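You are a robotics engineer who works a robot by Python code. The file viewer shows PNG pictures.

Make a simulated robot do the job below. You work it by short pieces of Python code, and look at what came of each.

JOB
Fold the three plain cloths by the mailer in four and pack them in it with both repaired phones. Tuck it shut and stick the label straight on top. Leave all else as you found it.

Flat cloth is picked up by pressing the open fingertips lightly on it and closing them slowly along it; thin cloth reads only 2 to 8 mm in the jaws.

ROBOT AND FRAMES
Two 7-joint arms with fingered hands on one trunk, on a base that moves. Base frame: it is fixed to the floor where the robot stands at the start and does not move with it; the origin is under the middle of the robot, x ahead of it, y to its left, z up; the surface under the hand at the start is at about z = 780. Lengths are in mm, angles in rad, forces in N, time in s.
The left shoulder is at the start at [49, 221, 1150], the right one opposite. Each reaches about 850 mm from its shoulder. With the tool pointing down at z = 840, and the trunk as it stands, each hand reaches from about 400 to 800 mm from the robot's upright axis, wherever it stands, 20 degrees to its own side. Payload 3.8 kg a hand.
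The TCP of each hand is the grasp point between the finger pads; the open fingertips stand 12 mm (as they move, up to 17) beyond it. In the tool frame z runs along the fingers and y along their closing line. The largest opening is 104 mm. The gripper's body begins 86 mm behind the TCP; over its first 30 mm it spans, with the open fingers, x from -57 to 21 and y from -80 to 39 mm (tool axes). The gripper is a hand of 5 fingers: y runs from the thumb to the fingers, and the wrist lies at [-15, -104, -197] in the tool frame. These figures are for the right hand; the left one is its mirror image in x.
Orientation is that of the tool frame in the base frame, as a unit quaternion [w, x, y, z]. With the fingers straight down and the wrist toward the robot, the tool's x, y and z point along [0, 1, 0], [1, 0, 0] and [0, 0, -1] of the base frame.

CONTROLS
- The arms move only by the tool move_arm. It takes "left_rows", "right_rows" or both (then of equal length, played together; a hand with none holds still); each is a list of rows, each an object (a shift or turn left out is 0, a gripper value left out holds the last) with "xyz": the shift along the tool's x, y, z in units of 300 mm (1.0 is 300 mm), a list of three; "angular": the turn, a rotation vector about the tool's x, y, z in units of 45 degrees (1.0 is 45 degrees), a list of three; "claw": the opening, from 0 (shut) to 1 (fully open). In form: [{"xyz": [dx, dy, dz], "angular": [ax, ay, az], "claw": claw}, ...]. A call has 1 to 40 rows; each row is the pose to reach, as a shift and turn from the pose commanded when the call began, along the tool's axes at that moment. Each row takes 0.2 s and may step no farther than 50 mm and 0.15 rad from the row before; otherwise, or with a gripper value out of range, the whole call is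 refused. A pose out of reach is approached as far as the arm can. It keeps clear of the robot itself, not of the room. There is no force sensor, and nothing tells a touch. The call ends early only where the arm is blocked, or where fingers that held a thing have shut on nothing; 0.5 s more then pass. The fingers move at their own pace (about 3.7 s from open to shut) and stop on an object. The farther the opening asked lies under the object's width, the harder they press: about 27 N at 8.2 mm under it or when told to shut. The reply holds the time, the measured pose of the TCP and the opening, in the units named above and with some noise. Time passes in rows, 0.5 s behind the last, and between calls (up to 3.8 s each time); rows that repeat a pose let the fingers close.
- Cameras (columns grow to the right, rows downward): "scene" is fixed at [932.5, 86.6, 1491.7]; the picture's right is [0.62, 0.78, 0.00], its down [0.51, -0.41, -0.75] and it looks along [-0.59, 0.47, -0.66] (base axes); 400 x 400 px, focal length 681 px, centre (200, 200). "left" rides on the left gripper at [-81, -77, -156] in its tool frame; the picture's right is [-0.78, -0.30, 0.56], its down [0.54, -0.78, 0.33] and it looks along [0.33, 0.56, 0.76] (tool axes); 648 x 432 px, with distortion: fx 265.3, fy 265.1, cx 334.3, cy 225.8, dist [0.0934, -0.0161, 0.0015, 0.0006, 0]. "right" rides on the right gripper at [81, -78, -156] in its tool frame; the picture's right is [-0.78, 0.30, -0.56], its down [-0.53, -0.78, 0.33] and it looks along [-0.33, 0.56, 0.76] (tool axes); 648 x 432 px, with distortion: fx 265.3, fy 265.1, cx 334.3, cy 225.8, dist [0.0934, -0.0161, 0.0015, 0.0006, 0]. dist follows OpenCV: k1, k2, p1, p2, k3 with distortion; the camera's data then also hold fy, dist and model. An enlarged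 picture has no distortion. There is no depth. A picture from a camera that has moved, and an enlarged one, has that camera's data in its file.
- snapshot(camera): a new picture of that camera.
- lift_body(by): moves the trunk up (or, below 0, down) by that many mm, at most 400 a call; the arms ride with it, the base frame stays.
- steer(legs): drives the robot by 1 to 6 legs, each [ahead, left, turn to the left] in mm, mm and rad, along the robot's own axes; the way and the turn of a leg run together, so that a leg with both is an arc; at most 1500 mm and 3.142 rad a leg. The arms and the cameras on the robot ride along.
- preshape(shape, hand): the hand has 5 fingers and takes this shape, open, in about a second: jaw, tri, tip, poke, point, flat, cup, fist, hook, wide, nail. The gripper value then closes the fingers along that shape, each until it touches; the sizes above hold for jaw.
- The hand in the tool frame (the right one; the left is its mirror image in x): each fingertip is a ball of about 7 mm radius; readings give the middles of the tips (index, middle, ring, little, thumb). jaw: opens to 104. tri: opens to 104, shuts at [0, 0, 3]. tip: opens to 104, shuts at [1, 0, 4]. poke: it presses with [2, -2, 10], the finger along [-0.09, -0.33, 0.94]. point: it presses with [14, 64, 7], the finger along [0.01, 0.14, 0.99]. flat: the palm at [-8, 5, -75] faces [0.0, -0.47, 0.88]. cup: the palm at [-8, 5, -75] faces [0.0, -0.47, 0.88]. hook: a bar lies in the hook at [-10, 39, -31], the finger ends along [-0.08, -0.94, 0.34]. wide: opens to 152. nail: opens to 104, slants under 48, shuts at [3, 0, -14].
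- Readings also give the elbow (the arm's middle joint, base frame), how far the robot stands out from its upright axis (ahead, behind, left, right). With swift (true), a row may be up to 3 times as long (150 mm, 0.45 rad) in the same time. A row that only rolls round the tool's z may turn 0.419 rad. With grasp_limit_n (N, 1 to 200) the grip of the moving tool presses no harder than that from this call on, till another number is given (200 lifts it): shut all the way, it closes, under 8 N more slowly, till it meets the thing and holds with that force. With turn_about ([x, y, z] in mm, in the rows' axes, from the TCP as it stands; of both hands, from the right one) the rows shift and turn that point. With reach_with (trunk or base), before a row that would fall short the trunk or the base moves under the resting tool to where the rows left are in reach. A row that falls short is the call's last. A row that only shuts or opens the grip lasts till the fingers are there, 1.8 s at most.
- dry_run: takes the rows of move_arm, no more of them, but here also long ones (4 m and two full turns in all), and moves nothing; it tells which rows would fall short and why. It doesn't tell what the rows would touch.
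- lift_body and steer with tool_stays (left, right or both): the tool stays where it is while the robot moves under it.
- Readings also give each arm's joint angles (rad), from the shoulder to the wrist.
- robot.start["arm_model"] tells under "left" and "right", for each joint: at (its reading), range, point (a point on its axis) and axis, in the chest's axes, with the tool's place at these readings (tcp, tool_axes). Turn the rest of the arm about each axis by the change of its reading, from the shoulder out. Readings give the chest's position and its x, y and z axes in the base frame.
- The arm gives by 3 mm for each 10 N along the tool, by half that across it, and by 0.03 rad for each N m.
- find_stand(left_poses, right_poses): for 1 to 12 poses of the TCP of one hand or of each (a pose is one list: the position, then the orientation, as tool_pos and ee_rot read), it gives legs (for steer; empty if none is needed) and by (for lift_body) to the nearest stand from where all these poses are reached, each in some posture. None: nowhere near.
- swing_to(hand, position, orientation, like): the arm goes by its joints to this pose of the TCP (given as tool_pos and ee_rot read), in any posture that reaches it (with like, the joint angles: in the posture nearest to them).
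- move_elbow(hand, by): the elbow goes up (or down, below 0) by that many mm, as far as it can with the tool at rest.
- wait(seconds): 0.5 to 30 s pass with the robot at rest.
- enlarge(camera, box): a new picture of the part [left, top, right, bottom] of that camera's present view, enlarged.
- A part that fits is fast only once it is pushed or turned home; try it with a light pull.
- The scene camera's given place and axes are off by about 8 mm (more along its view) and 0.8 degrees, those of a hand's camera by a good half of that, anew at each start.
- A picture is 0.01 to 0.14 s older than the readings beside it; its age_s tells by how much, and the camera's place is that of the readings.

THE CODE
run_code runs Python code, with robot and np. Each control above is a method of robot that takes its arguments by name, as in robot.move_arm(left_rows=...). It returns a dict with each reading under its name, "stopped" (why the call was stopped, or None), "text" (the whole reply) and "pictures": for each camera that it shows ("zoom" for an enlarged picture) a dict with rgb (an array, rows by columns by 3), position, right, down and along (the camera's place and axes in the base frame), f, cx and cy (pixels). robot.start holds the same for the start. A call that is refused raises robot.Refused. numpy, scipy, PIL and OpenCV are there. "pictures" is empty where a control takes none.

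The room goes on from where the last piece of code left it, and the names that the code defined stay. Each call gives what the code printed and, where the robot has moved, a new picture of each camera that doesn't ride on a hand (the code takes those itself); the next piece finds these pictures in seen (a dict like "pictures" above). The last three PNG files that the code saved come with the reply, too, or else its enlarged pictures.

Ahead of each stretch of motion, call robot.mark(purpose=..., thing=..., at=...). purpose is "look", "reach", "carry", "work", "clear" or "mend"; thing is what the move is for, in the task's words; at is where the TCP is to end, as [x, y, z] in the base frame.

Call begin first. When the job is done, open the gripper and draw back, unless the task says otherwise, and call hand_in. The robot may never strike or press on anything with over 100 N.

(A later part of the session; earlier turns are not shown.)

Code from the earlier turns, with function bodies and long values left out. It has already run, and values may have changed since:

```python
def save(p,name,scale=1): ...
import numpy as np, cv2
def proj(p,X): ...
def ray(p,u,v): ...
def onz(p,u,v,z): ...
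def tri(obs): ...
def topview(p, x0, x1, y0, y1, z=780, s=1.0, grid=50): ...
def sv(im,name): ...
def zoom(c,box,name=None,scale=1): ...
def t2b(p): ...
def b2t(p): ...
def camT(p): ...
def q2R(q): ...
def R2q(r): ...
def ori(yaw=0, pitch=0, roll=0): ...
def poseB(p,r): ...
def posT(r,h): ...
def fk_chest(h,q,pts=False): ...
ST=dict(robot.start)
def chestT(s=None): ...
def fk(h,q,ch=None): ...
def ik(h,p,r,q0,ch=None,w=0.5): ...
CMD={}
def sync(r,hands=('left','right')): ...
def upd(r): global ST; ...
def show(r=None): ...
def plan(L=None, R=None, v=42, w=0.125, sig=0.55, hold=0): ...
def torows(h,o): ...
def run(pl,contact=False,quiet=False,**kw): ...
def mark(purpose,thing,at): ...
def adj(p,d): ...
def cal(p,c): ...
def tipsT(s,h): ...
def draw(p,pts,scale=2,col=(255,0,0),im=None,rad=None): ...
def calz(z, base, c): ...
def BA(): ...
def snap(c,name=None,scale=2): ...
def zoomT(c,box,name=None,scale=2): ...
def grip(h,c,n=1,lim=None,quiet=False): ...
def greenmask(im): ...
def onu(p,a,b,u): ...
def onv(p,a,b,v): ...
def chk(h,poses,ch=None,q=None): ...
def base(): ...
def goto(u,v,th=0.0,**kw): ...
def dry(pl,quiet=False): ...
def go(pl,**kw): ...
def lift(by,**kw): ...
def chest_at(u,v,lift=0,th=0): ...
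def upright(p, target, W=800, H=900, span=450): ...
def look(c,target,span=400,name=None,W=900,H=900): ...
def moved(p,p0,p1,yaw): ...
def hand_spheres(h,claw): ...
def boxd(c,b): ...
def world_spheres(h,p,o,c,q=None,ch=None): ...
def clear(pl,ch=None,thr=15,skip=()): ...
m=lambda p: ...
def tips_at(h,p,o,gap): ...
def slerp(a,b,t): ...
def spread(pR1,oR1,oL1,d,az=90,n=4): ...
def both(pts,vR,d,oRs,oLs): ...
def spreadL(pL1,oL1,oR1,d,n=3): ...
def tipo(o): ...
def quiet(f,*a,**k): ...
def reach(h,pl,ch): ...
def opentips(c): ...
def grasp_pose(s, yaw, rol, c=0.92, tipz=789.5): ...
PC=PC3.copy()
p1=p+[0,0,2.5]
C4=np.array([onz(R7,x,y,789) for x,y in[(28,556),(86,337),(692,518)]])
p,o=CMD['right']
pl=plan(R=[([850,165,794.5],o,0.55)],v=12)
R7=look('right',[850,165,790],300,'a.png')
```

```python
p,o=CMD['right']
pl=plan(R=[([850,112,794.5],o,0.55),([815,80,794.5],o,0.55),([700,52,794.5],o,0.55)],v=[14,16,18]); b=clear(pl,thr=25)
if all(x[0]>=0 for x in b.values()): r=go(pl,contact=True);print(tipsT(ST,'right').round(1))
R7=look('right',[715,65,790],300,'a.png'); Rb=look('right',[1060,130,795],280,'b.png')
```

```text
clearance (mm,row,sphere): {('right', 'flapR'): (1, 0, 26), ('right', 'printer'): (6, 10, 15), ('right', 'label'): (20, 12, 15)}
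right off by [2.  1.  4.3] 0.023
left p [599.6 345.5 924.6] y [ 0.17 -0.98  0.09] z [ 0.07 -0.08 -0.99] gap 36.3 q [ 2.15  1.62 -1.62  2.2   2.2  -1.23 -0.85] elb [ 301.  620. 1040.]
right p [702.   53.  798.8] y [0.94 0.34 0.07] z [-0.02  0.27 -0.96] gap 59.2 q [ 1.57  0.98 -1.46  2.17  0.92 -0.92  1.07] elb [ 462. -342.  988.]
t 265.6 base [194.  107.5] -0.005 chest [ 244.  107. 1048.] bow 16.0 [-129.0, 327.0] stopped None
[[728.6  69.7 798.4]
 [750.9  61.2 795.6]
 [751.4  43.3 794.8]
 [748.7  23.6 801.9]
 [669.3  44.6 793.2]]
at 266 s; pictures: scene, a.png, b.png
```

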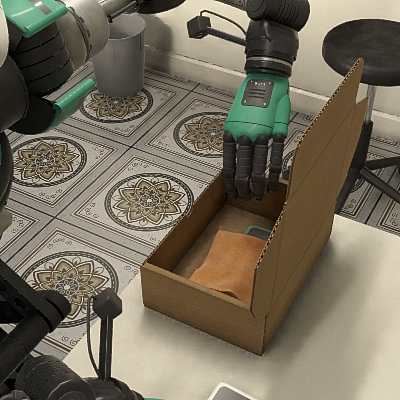

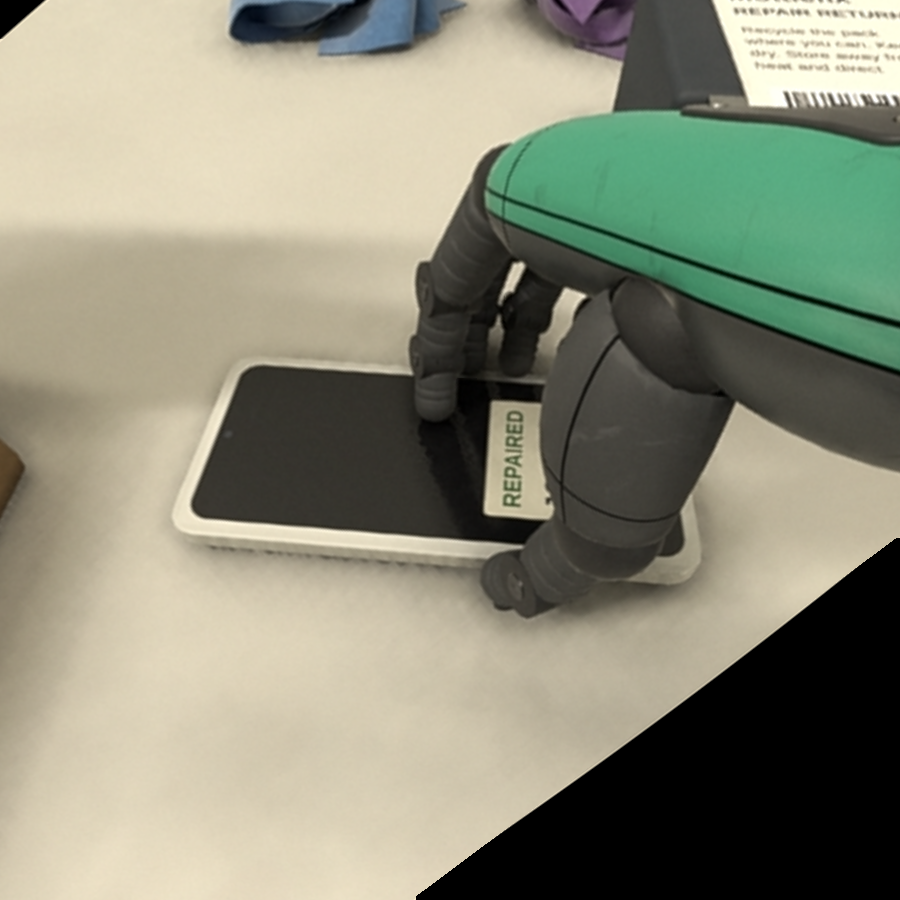

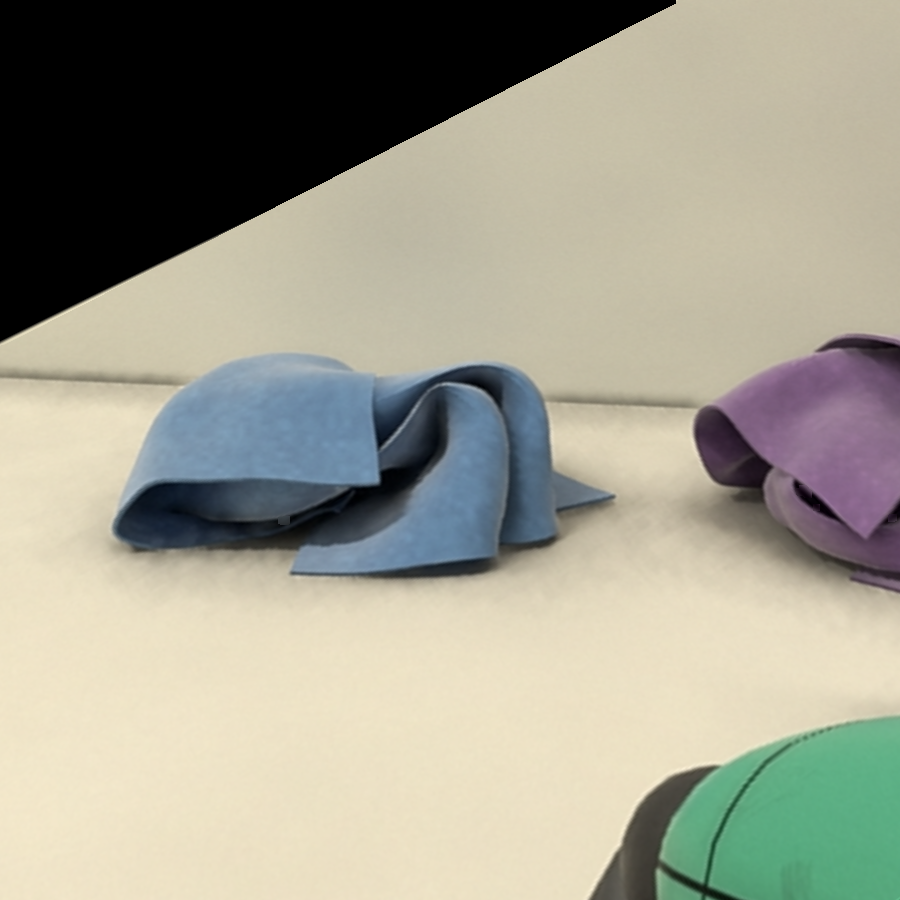

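```python
Rb0=Rb; Rp0=look('right',[1040,10,800],220,'c.png')
p,o=CMD['right']
wp=[(p+[0,0,3],o,0.92,4),([703,52,835],ori(20,5,12),0.9),([800,70,875],ori(18,22,4),0.55),([880,95,855],ori(15,38,0),0.35),([925,120,832],ori(15,43,0),0.32)]
pl=plan(R=wp,v=[10,18,40,35,22]); b=clear(pl,thr=25)
if dry(pl) and all(x[0]>=8 for x in b.values()):
    mark('clear','white repaired phone',[703,52,835])
    run({'right':pl['right'][:7]},quiet=True) if False else None
    mark('reach','blue cloth',[1012,152,812]); r=run(pl)
    Rb1=look('right',[1010,150,805],200,'a.png'); look('scene',[715,65,790],300,'b.png')
```

```text
clearance (mm,row,sphere): {('right', 'flapR'): (-28, 13, 26)}
dry 16 rows: every row is in reach
at 266 s; pictures: scene, c.png
```

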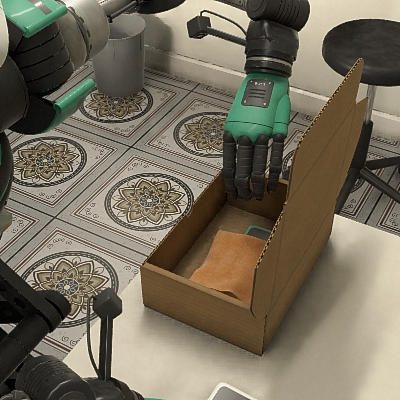

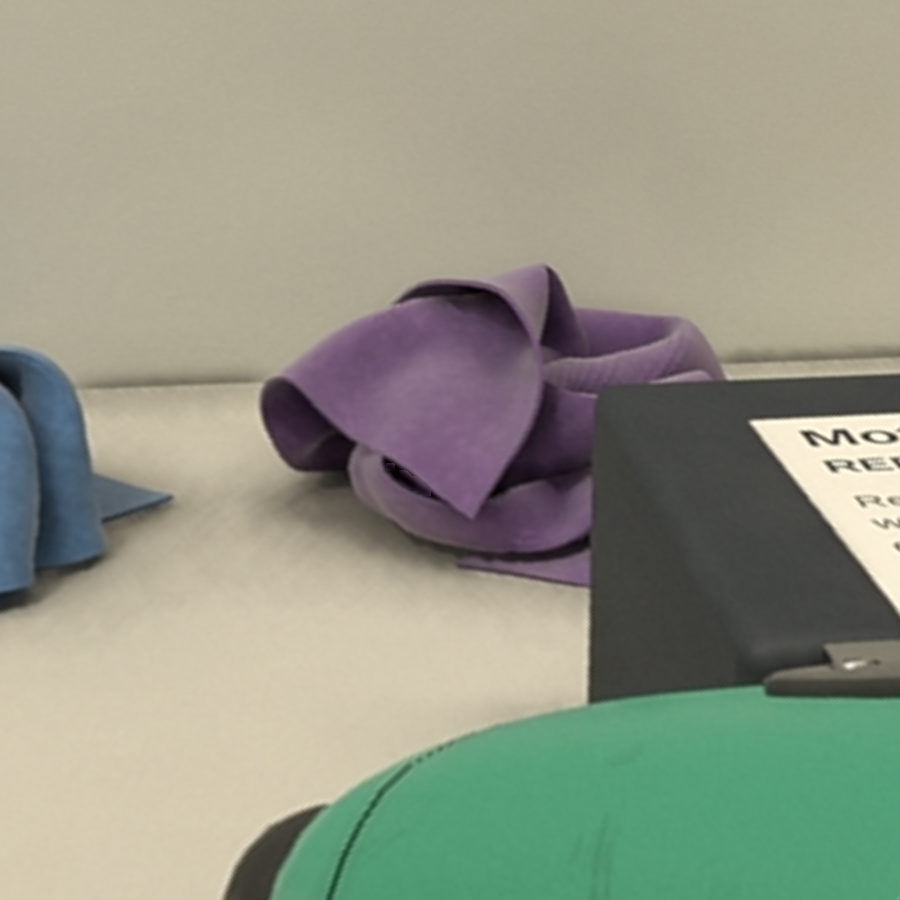

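```python
p,o=CMD['right']
wp1=[(p+[0,0,3],o,0.92,4),([703,52,835],ori(20,5,12),0.9)]
wp=[([800,48,885],ori(22,22,4),0.55),([900,52,885],ori(20,38,0),0.35),([952,85,860],ori(17,42,0),0.32),([968,128,835],ori(15,43,0),0.32)]
pl=plan(R=wp1+wp,v=[10,18,42,40,30,22]); b=clear(pl,thr=25)
if dry(pl) and all(x[0]>=8 for x in b.values()):
    mark('reach','blue cloth',[1012,152,812]); r=run(pl)
    Rb1=look('right',[1010,150,805],200,'a.png'); look('scene',[715,65,790],300,'b.png'); snap('right','c.png')
```

```text
clearance (mm,row,sphere): {('right', 'flapR'): (19, 14, 26)}
dry 18 rows: every row is in reach
left p [600.1 345.3 924.2] y [ 0.17 -0.98  0.09] z [ 0.07 -0.08 -0.99] gap 36.3 q [ 2.15  1.62 -1.62  2.2   2.2  -1.23 -0.85] elb [ 301.  620. 1040.]
right p [967.6 128.  833.7] y [0.71 0.19 0.68] z [ 0.66  0.18 -0.73] gap 34.0 q [ 1.42  0.33 -1.32  1.29 -0.15 -0.65  1.37] elb [ 544. -184.  926.]
t 270.2 base [194.  107.5] -0.005 chest [ 245.  107. 1048.] bow 16.0 [-129.0, 327.0] stopped None
at 270 s; pictures: scene, a.png, b.png, c.png
```

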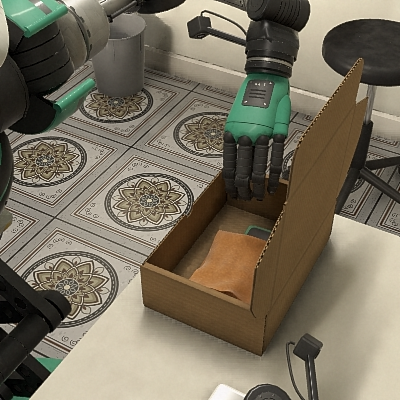

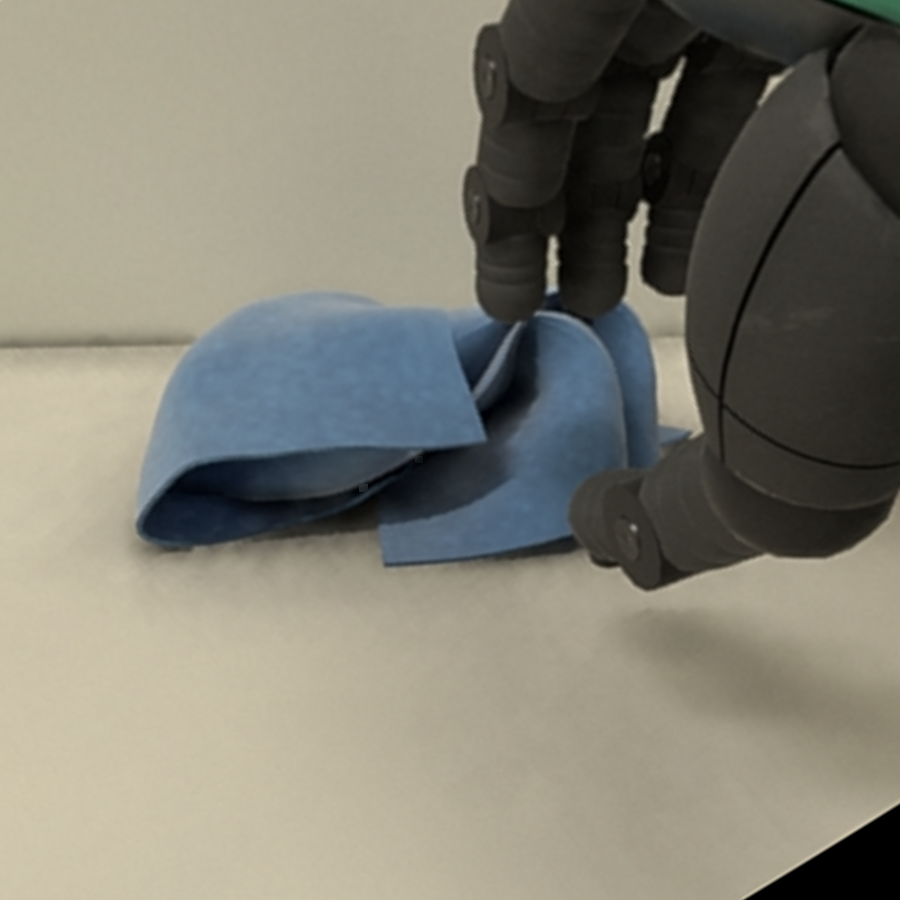

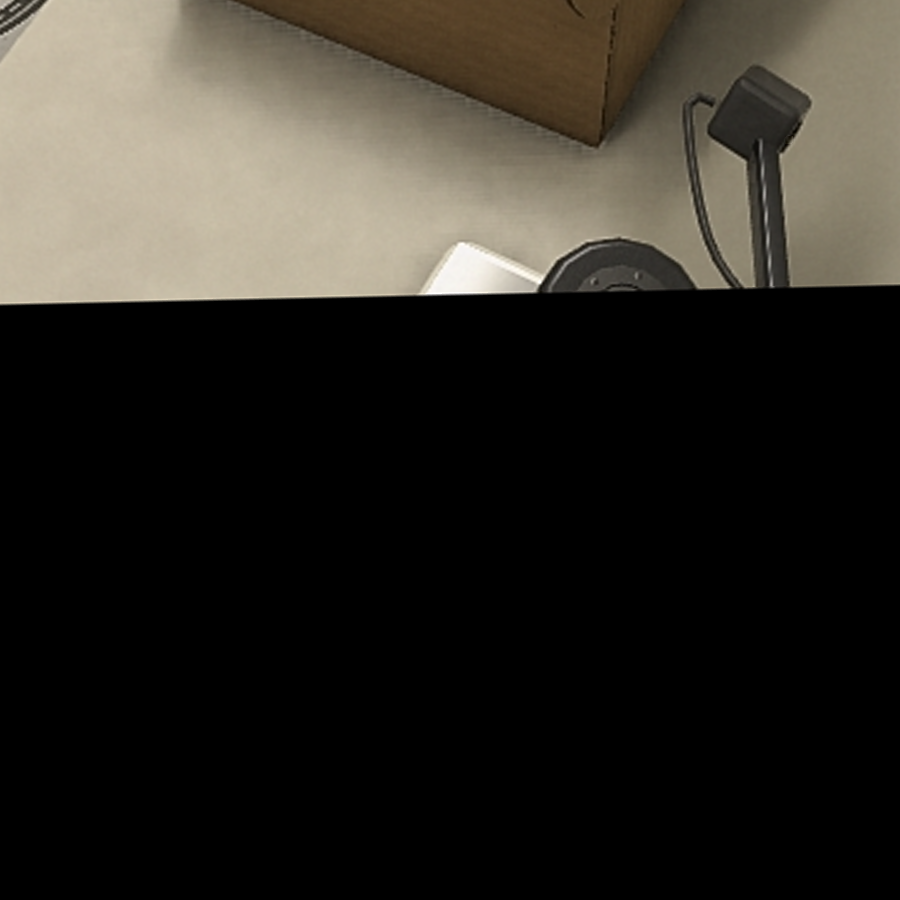

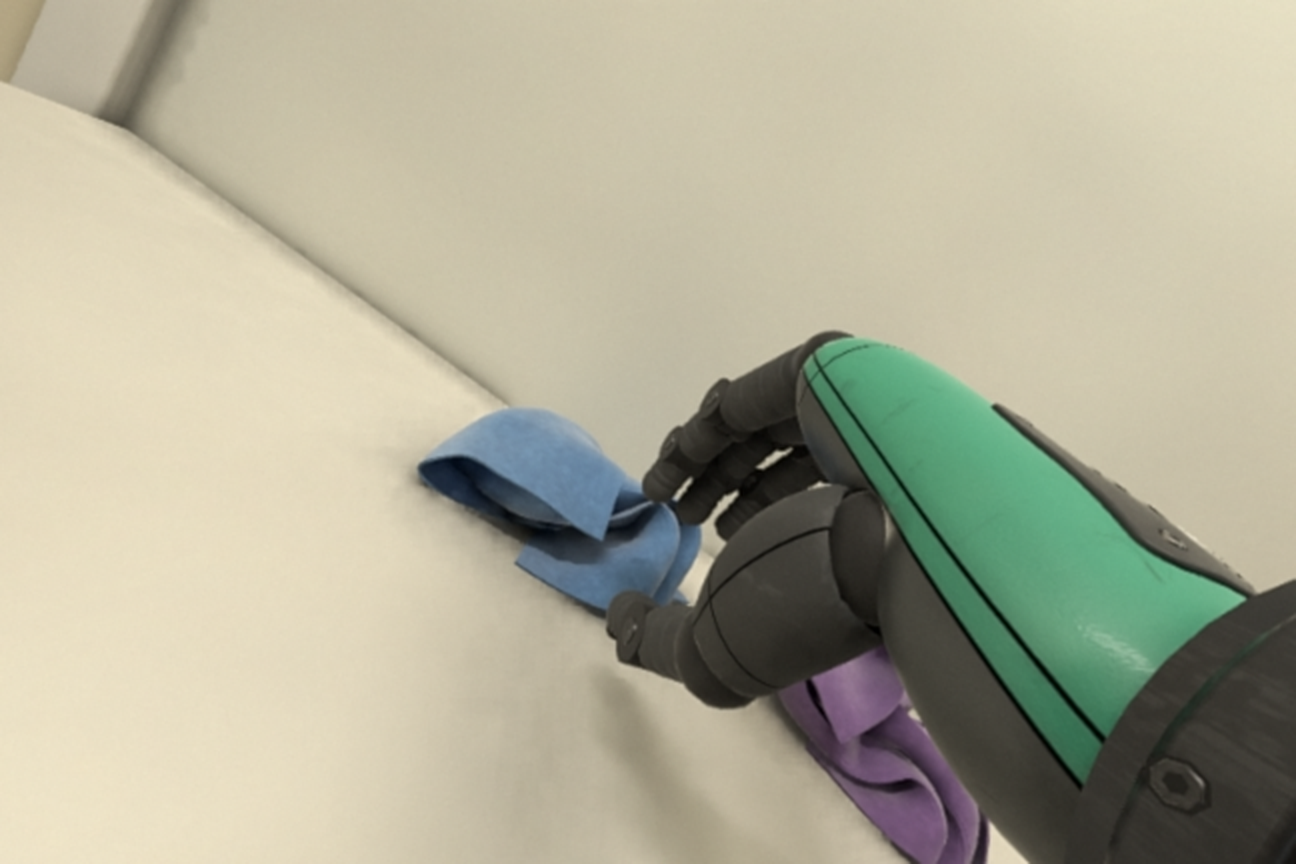

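```python
print('raised',tri([(Rb0,380,484),(Rb1,486,441)]))
print('flat',tri([(Rb0,291,572),(Rb1,384,564)]),onz(Rb0,291,572,784).round(),onz(Rb1,384,564,784).round())
print('edge back',tri([(Rb0,374,374),(Rb1,446,311)]))
print('right flat',tri([(Rb0,615,496),(Rb1,690,433)]) )
Rp1=look('right',[1020,10,800],200,'b.png')
T=tipsT(ST,'right'); print(T.round(1)); sv(draw(Rb1,T,1,rad=7),'a.png')
```

```text
raised (array([1012.03,  141.91,  803.61]), array([2.35, 2.35]))
flat (array([1003.28,  165.84,  778.17]), array([2., 2.])) [986. 162. 784.] [997. 165. 784.]
edge back (array([1038.19,  149.18,  827.17]), array([1.78, 1.78]))
right flat (array([1067.05,   78.58,  782.26]), array([2.01, 2.01]))
[[985.5 139.  847.3]
 [991.1 123.5 847.4]
 [991.3 106.7 850.5]
 [990.1  89.7 861.5]
 [953.  123.9 815.2]]
at 270 s; pictures: b.png, a.png
```

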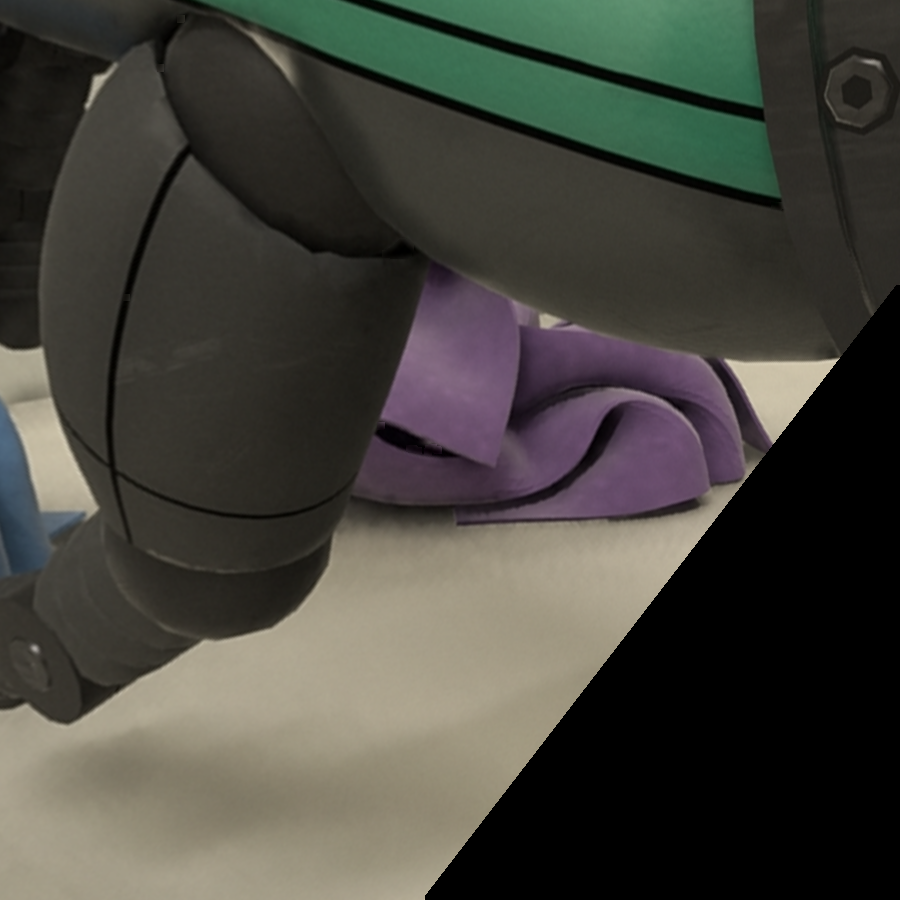

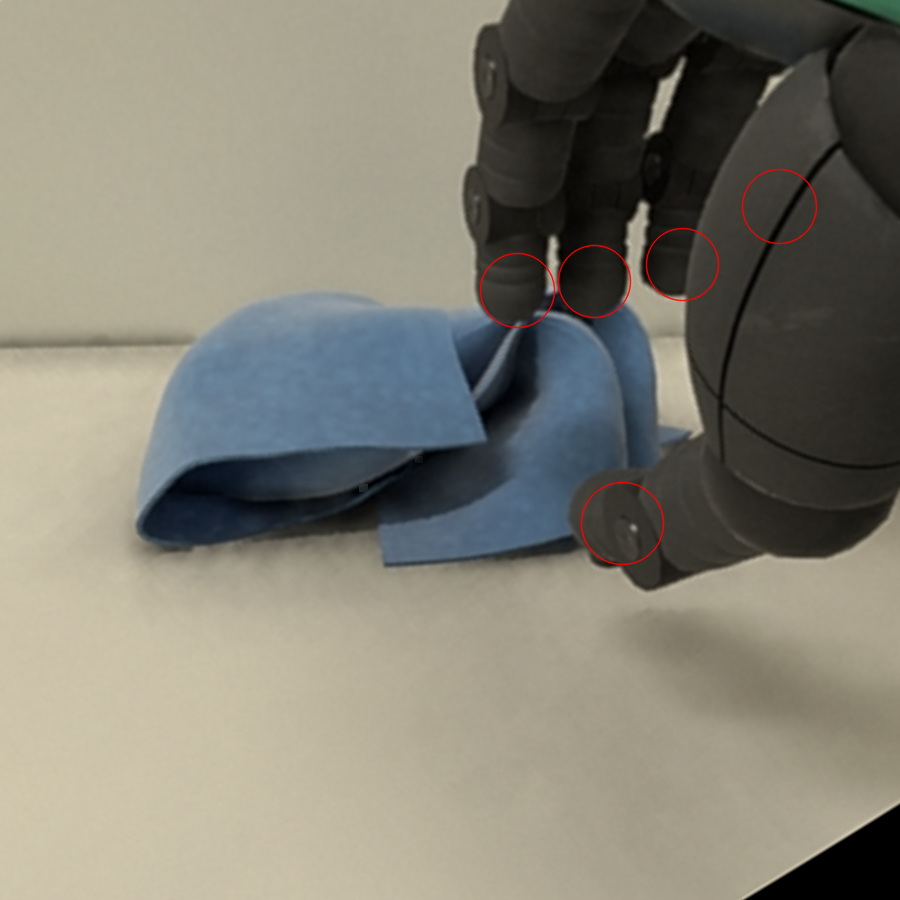

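```python
oB=ori(15,45,0)
def thumb_pose(t,o,c): return np.array(t,float)-o.apply([0,-(52*c+8),2.5])
p1=thumb_pose([990,149,798],oB,0.55); print(p1)
pl=plan(R=[(p1,oB,0.55)],v=14); b=clear(pl,thr=25)
if dry(pl) and all(x[0]>=5 for x in b.values()):
    r=run(pl); Rb2=look('right',[1010,150,805],160,'a.png'); print(tipsT(ST,'right').round(1))
```

```text
[1013.29  155.24  825.65]
clearance (mm,row,sphere): ok
dry 6 rows: every row is in reach
left p [600.  345.2 924.2] y [ 0.17 -0.98  0.09] z [ 0.07 -0.08 -0.99] gap 36.3 q [ 2.15  1.62 -1.62  2.2   2.2  -1.23 -0.85] elb [ 301.  620. 1040.]
right p [1013.6  155.3  824.6] y [0.69 0.18 0.7 ] z [ 0.68  0.18 -0.71] gap 55.1 q [ 1.44  0.1  -1.28  0.89 -0.3  -0.49  1.45] elb [ 554. -116.  928.]
t 271.9 base [194.  107.5] -0.005 chest [ 245.  106. 1048.] bow 16.0 [-129.0, 327.0] stopped None
[[1039.7  167.9  847.4]
 [1045.1  151.7  846.8]
 [1044.7  135.5  850.1]
 [1043.3  119.9  860.5]
 [ 991.4  147.6  796.8]]
at 272 s; pictures: scene, a.png
```

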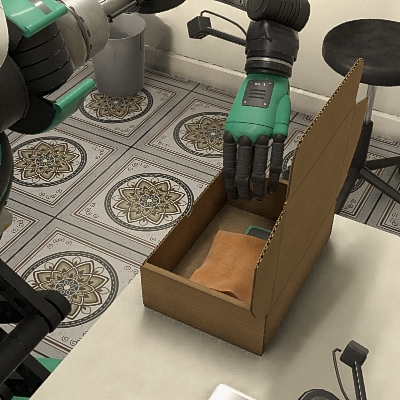

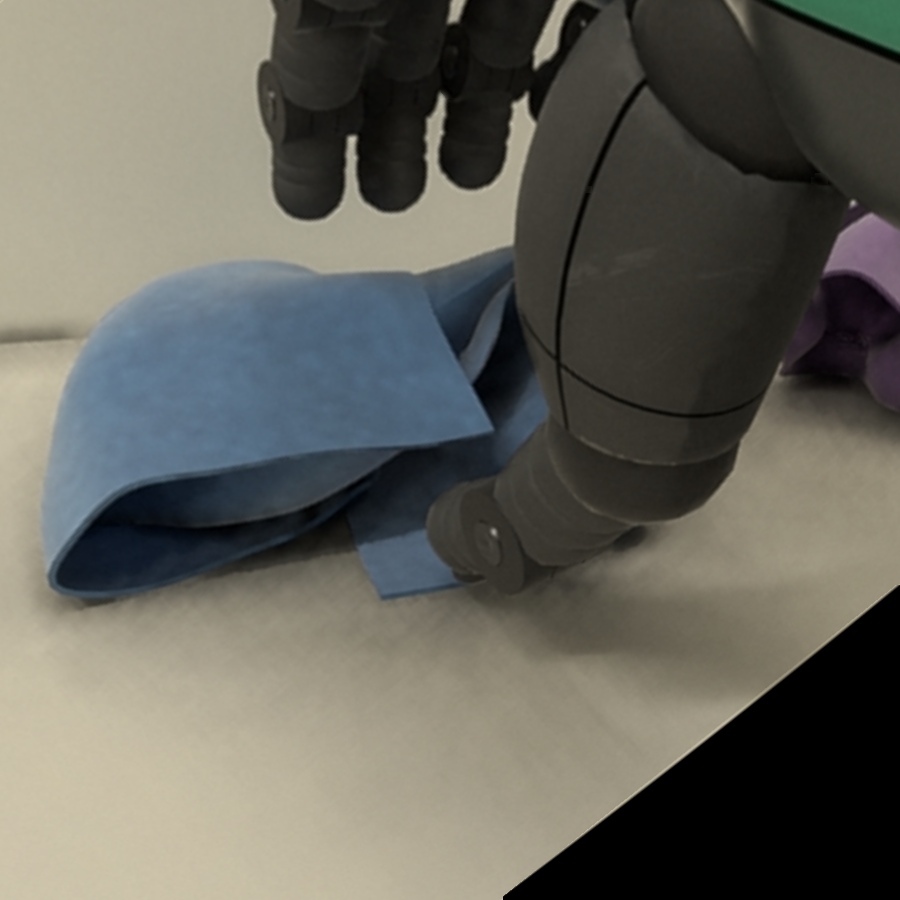

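```python
print('raised',tri([(Rb2,494,432),(Rb1,486,441)]),tri([(Rb2,494,432),(Rb1,486,441),(Rb0,380,484)]))
print('flat',tri([(Rb2,383,598),(Rb1,384,564)]))
print('edge back',tri([(Rb2,416,274),(Rb1,446,311)]))
T=tipsT(ST,'right'); d=np.linalg.norm(T[4]-Rb2['position']); print('seen thumb',Rb2['position']+ray(Rb2,470,527)*d, T[4])
```

```text
raised (array([1009.71,  142.01,  807.46]), array([0.33, 0.33])) (array([1011.27,  141.68,  804.98]), array([2.01, 1.37, 3.35]))
flat (array([996.37, 165.03, 784.45]), array([0.21, 0.21]))
edge back (array([1041.43,  149.34,  828.59]), array([0.47, 0.47]))
seen thumb [993.06 150.59 798.33] [991.42 147.62 796.81]
at 272 s; pictures: none, as the robot has not moved
```

```python
wp=[(thumb_pose([1016,150,797.5],oB,0.55),oB,0.55,3),(thumb_pose([1016,150,808],oB,0.35),oB,0.35,4),(thumb_pose([1013,150,820],oB,0.1),oB,0.1,5),(thumb_pose([1013,150,823],oB,0.0),oB,0.0,2)]
pl=plan(R=wp,v=10,hold=3); b=clear(pl,thr=25)
if dry(pl) and all(x[0]>=5 for x in b.values()):
    r=run(pl,grasp_limit_n=12); Rb3=look('right',[1015,150,815],160,'a.png'); print(tipsT(ST,'right').round(1))
```

```text
clearance (mm,row,sphere): ok
dry 19 rows: every row is in reach
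left p [600.  345.2 924.2] y [ 0.17 -0.98  0.09] z [ 0.07 -0.08 -0.99] gap 36.3 q [ 2.15  1.62 -1.62  2.2   2.2  -1.23 -0.85] elb [ 301.  620. 1040.]
right p [1016.5  150.3  830.1] y [0.69 0.18 0.7 ] z [ 0.68  0.18 -0.71] gap 0.0 q [ 1.46  0.11 -1.3   0.9  -0.27 -0.49  1.45] elb [ 556. -121.  933.]
t 276.8 base [194.  107.5] -0.005 chest [ 245.  106. 1048.] bow 16.1 [-129.0, 327.0] stopped None
[[1020.2  156.8  828.9]
 [1021.3  141.1  827.3]
 [1023.2  123.9  830. ]
 [1020.9  106.5  839.9]
 [1015.1  147.9  824. ]]
at 277 s; pictures: scene, a.png
```

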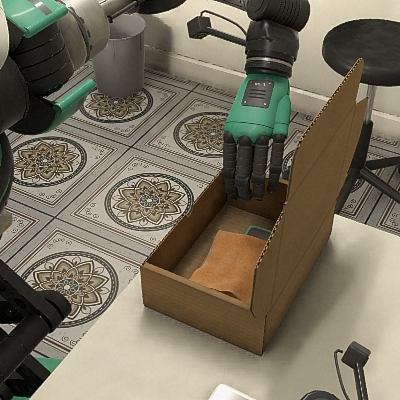

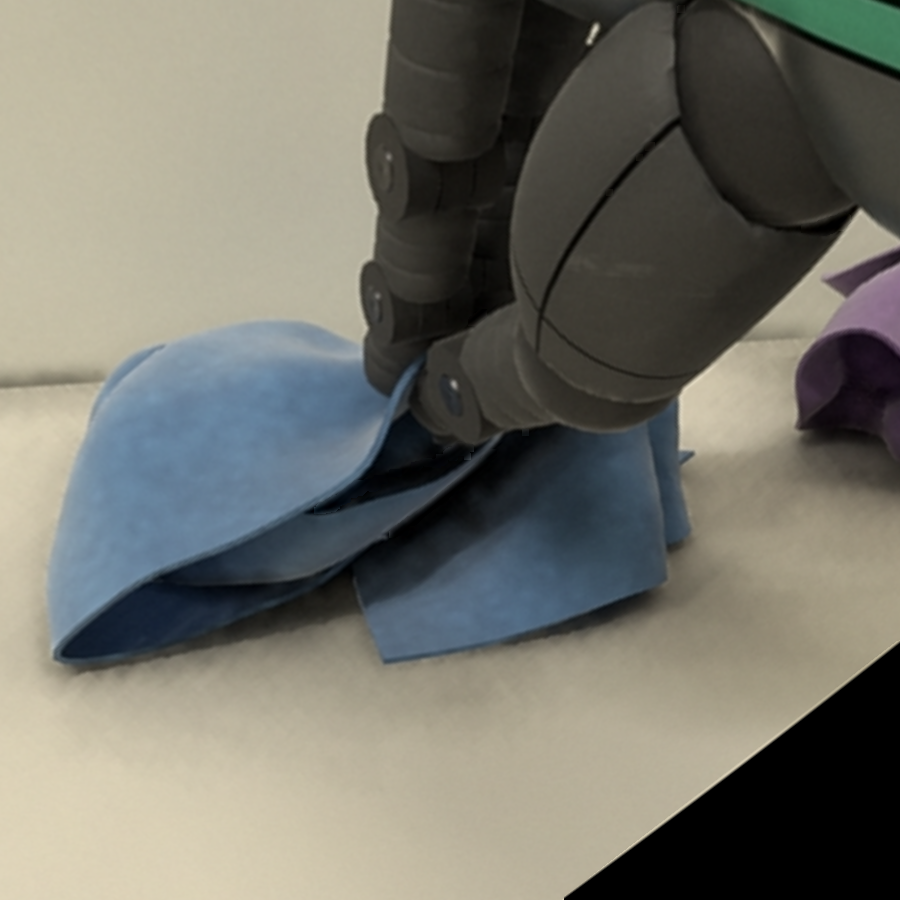

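```python
mark('carry','blue cloth',[905,80,1090])
wp=[([1012,147,860],ori(15,43,0),0),([995,128,950],ori(17,38,5),0),([955,100,1035],ori(20,34,12),0),([905,80,1090],ori(22,30,18),0)]
pl=plan(R=wp,v=[14,28,32,32]); b=clear(pl,thr=25)
if dry(pl) and all(x[0]>=8 for x in b.values()):
    r=run(pl); Rb4=look('right',[905,80,960],380,'a.png'); snap('right','b.png'); look('left',[905,80,960],500,'c.png')
```

```text
clearance (mm,row,sphere): ok
dry 13 rows: every row is in reach
left p [600.  345.2 924.2] y [ 0.17 -0.98  0.09] z [ 0.07 -0.08 -0.99] gap 36.3 q [ 2.15  1.62 -1.62  2.2   2.2  -1.23 -0.85] elb [ 301.  620. 1040.]
right p [ 904.1   79.8 1090.3] y [0.8  0.32 0.5 ] z [ 0.33  0.47 -0.82] gap 0.0 q [ 1.98  0.62 -1.3   1.42  1.4  -0.74  0.52] elb [ 532. -262. 1079.]
t 280.5 base [194.  107.5] -0.005 chest [ 245.  106. 1048.] bow 16.0 [-129.0, 327.0] stopped None
at 282 s; pictures: scene, a.png, b.png, c.png
```

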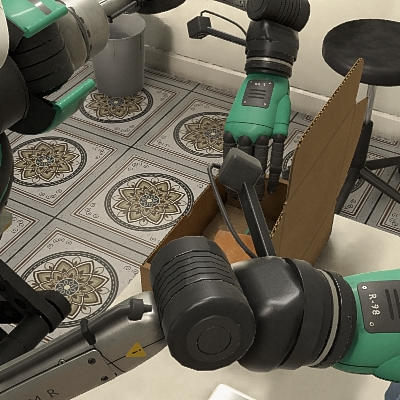

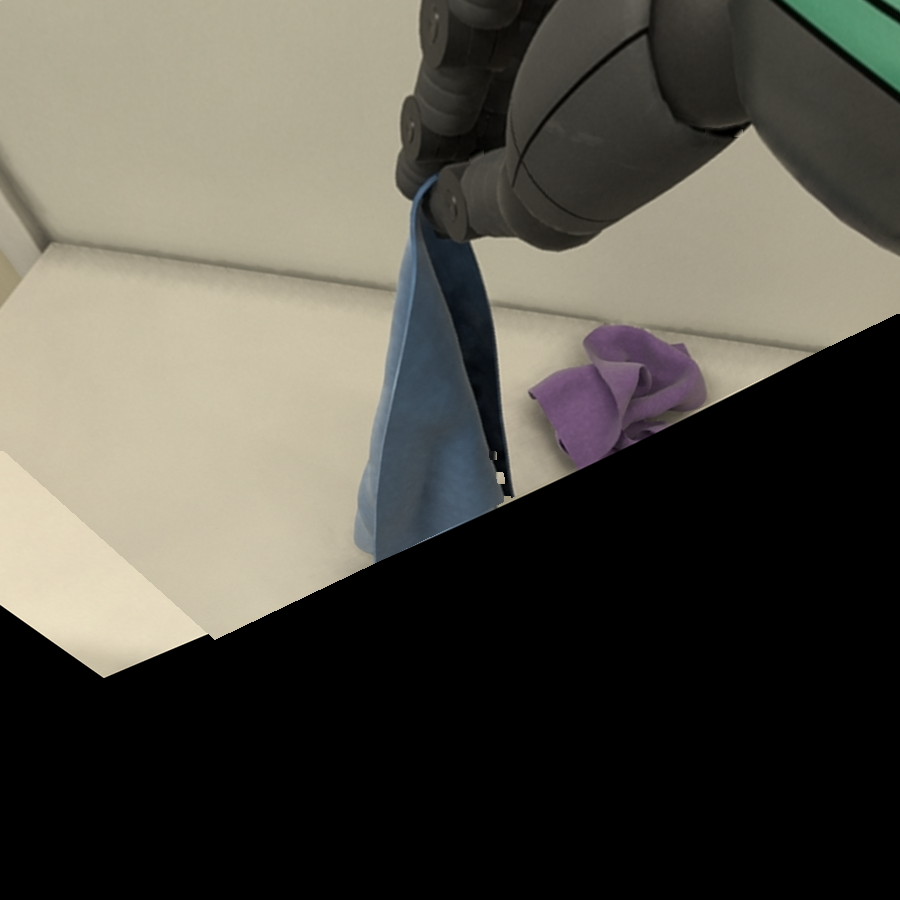

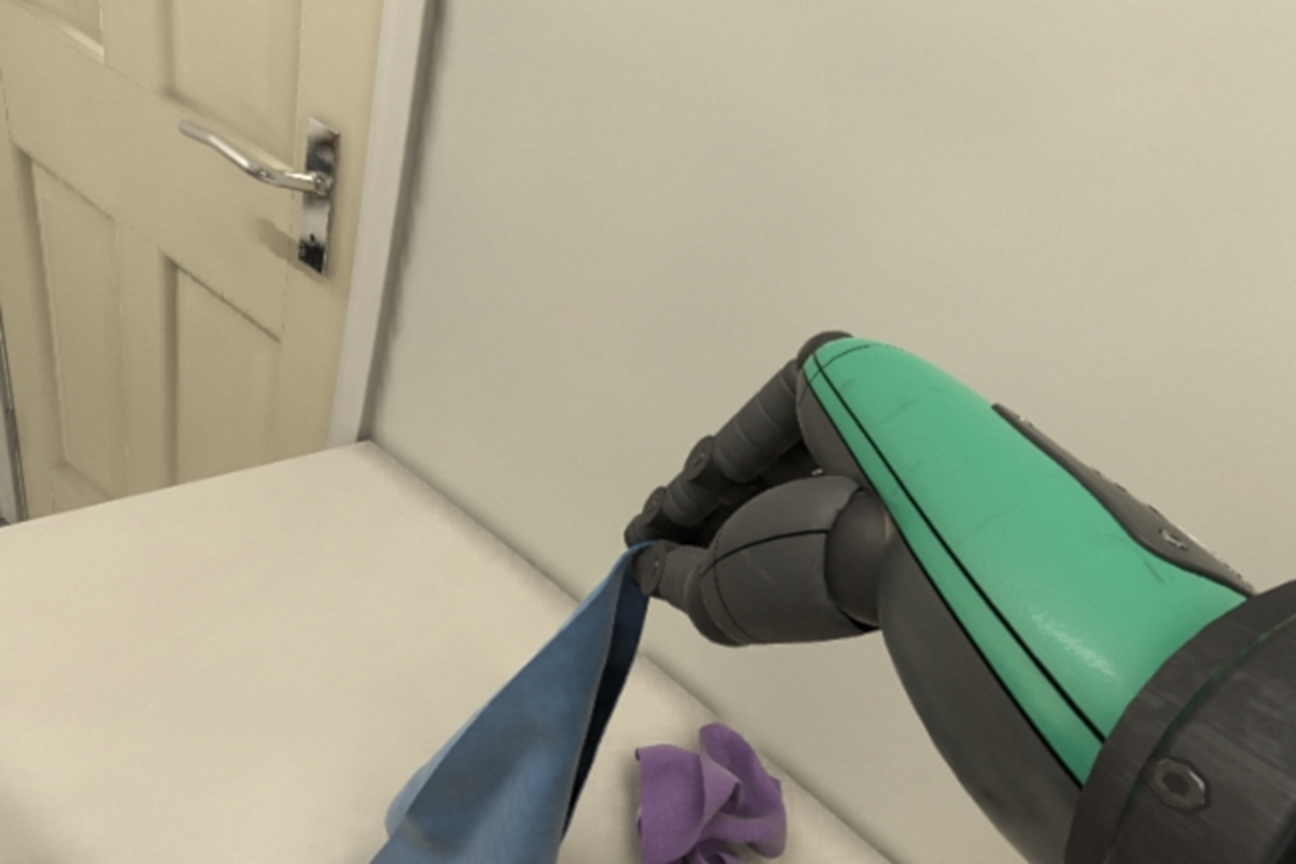

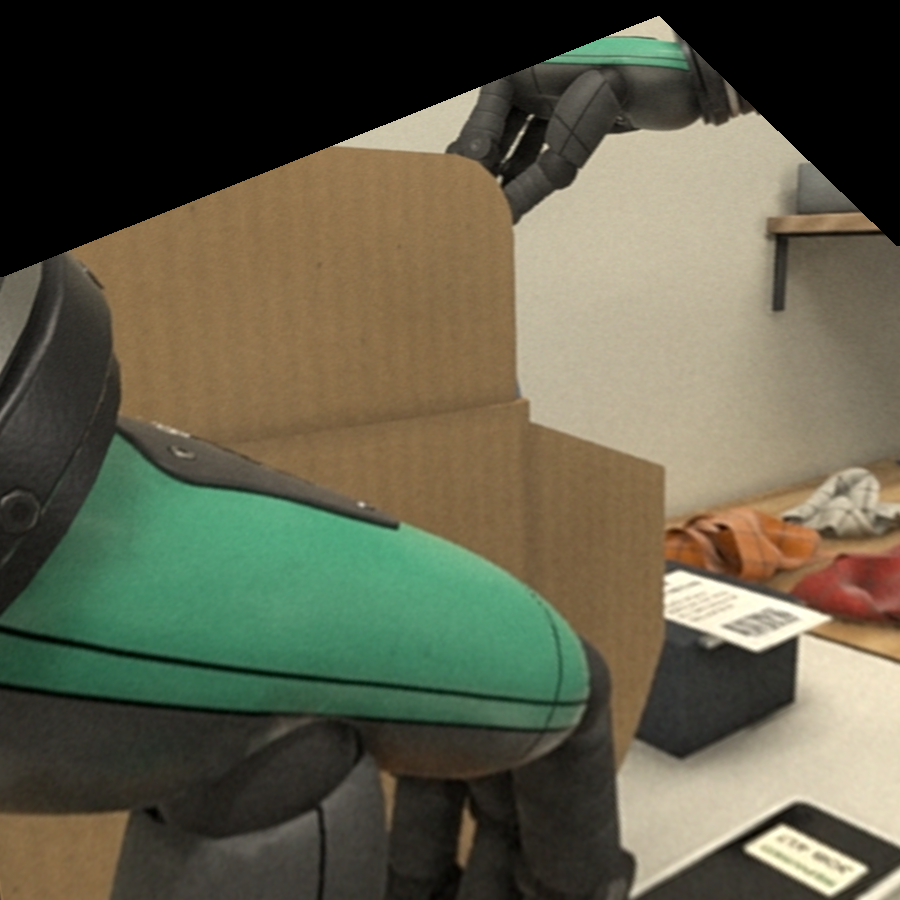

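```python
mark('carry','blue cloth',[600,-110,1140])
lift(100)
pl=plan(R=[([830,75,1180],ori(20,20,26),0),([750,20,1160],ori(20,10,32),0)],v=38); b=clear(pl,thr=25)
if dry(pl) and all(x[0]>=8 for x in b.values()):
    r=run(pl,quiet=True); goto(46,15,0)
    snap('left','a.png'); snap('right','b.png')
```

```text
left p [ 601.2  345.2 1023.3] y [ 0.17 -0.98  0.09] z [ 0.07 -0.08 -0.99] gap 36.3 q [ 1.18  1.48 -0.83  2.06  2.14 -1.23 -0.87] elb [ 298.  616. 1144.]
right p [ 906.1   80.1 1187.6] y [0.8  0.32 0.5 ] z [ 0.32  0.47 -0.82] gap 0.0 q [ 1.5   0.34 -0.72  1.21  1.08 -0.99  0.24] elb [ 523. -194. 1116.]
t 284.3 base [194.1 107.5] -0.005 chest [ 206.  107. 1157.] bow 7.9 [-229.0, 227.0] stopped None
clearance (mm,row,sphere): ok
dry 7 rows: every row is in reach
left p [ 448.9  255.  1023.8] y [ 0.18 -0.98  0.09] z [ 0.07 -0.08 -0.99] gap 36.3 q [ 1.18  1.48 -0.83  2.07  2.14 -1.24 -0.87] elb [ 146.  525. 1144.]
right p [ 598.7  -69.8 1161.1] y [0.92 0.34 0.17] z [-0.04  0.55 -0.84] gap 0.0 q [ 1.3   0.66 -0.56  1.73  1.37 -1.37  0.6 ] elb [ 323. -375. 1080.]
t 288.9 base [43.7 14.4] -0.002 chest [  55.   15. 1156.] bow 7.9 [-228.0, 228.0] stopped None
at 290 s; pictures: scene, a.png, b.png
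```

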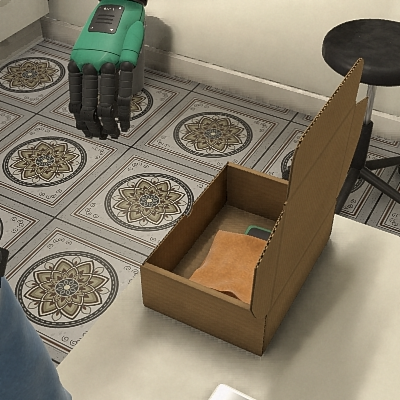

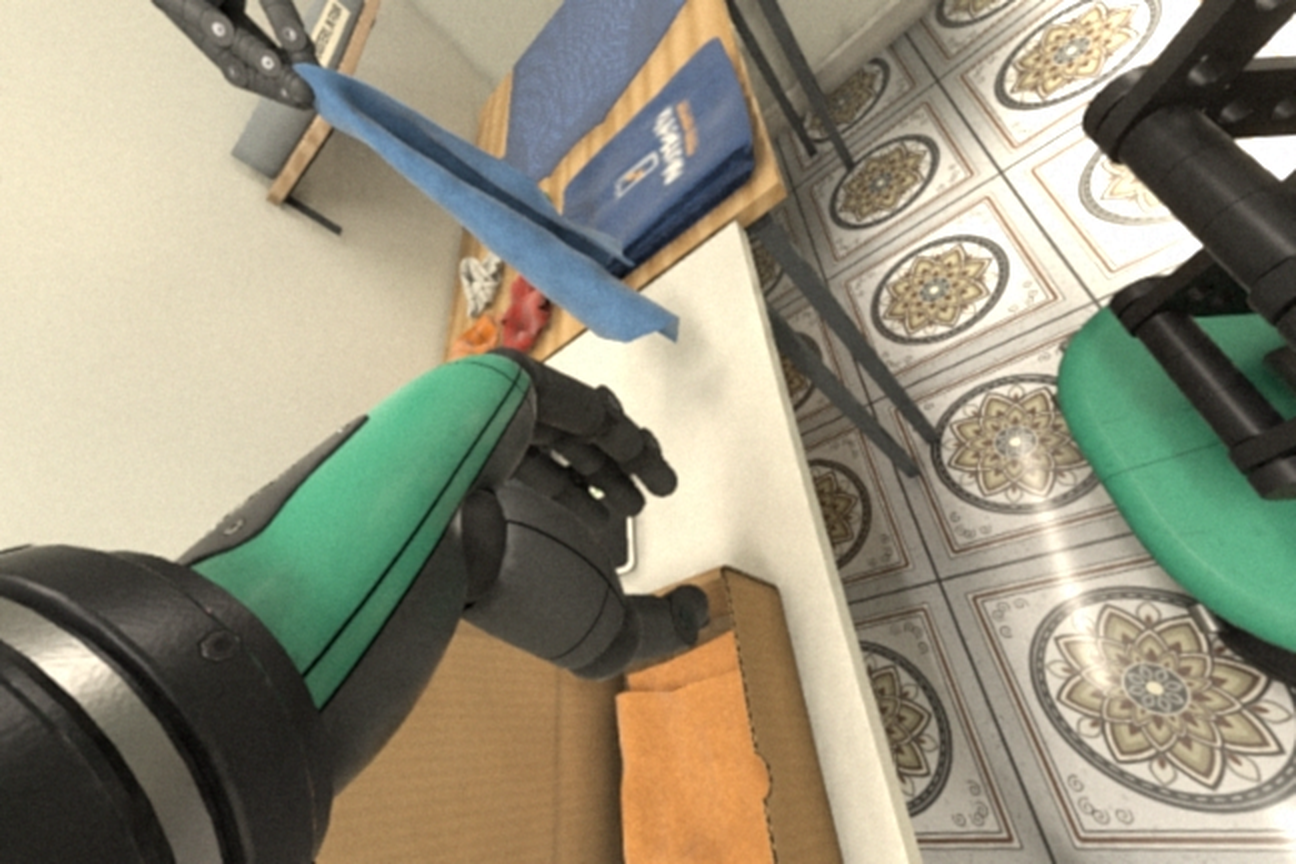

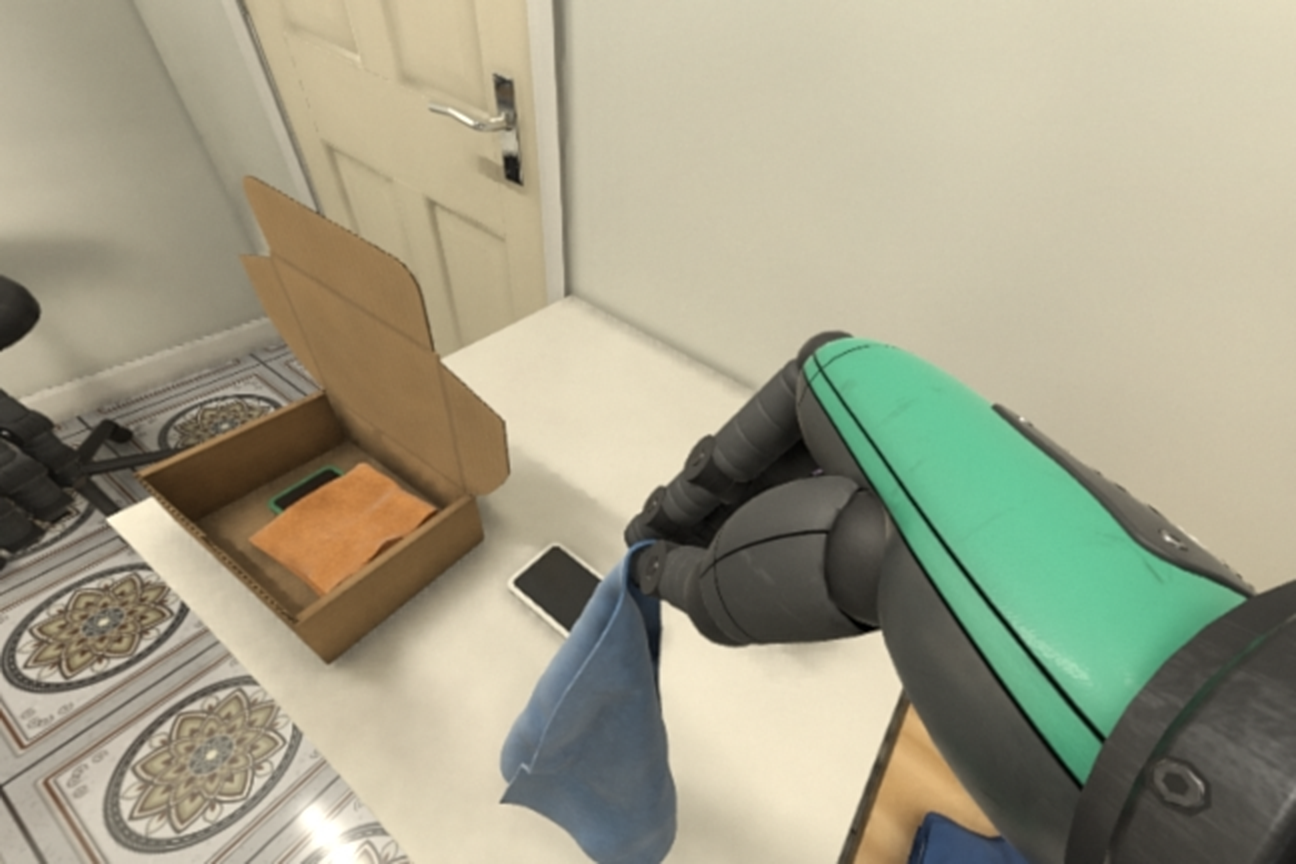

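```python
Lh0=look('left',[600,-70,990],450)
C5=np.array([onz(R7,x,y,789) for x,y in[(167,530),(232,356),(700,588)]]); print(C5.round(),((C5[1]+C5[2])/2).round())
mark('reach','white repaired phone',[712,62,788])
pl=plan(L=[([570,150,965],ori(-45,3,0),0.6),([680,75,880],ori(-8,1,0),0.88),([706,62,835],ori(-3,1,0),0.88)],
        R=[([585,-125,1150],ori(20,10,32),0),([570,-160,1140],ori(20,10,32),0),None],v=[45,42,25]); b=clear(pl,thr=25)
if dry(pl) and all(x[0]>=8 for x in b.values()):
    r=run(pl); Lp=look('left',[712,62,789],260,'a.png'); Lh1=look('left',[570,-160,980],450,'b.png'); Rh1=look('right',[570,-160,980],450,'c.png')
```

```text
[[680. 150. 789.]
 [751. 149. 789.]
 [673. -11. 789.]] [712.  69. 789.]
clearance (mm,row,sphere): {('left', 'flapR'): (6, 9, 15)}
dry 14 rows: every row is in reach
at 295 s; pictures: scene, 571_zoom.png
```

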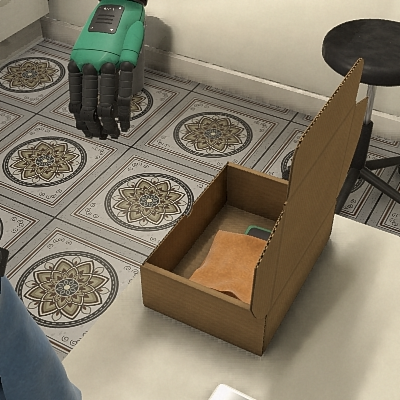

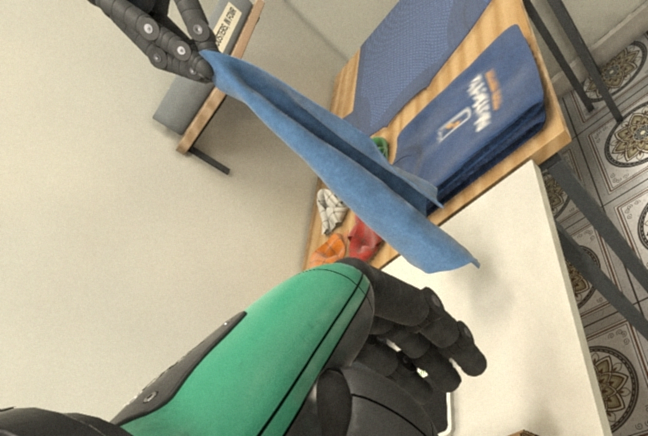

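```python
pl=plan(L=[([560,130,965],ori(-45,3,0),0.6),([660,58,885],ori(-8,1,0),0.88),([706,62,835],ori(-2,1,0),0.88)],
        R=[([585,-125,1150],ori(20,10,32),0),([570,-160,1140],ori(20,10,32),0),None],v=[45,42,25]); b=clear(pl,thr=25)
if dry(pl) and all(x[0]>=12 for x in b.values()):
    r=run(pl); Lp=look('left',[712,62,789],260,'a.png'); Rh1=look('right',[570,-160,980],450,'c.png')
```

```text
clearance (mm,row,sphere): ok
dry 15 rows: every row is in reach
left p [704.8  60.9 835.5] y [ 1.   -0.04  0.02] z [ 0.02 -0.   -1.  ] gap 91.8 q [ 1.28  0.34 -1.25  1.23  0.63 -1.14  0.9 ] elb [ 357.  305. 1039.]
right p [ 569.  -160.5 1140.1] y [0.92 0.34 0.17] z [-0.04  0.55 -0.84] gap 0.0 q [ 1.1   0.89 -0.36  1.82  1.55 -1.37  0.46] elb [ 265. -428. 1063.]
t 298.5 base [43.7 14.5] -0.002 chest [  54.   14. 1156.] bow 7.9 [-228.0, 228.0] stopped None
at 300 s; pictures: scene, a.png, c.png
```

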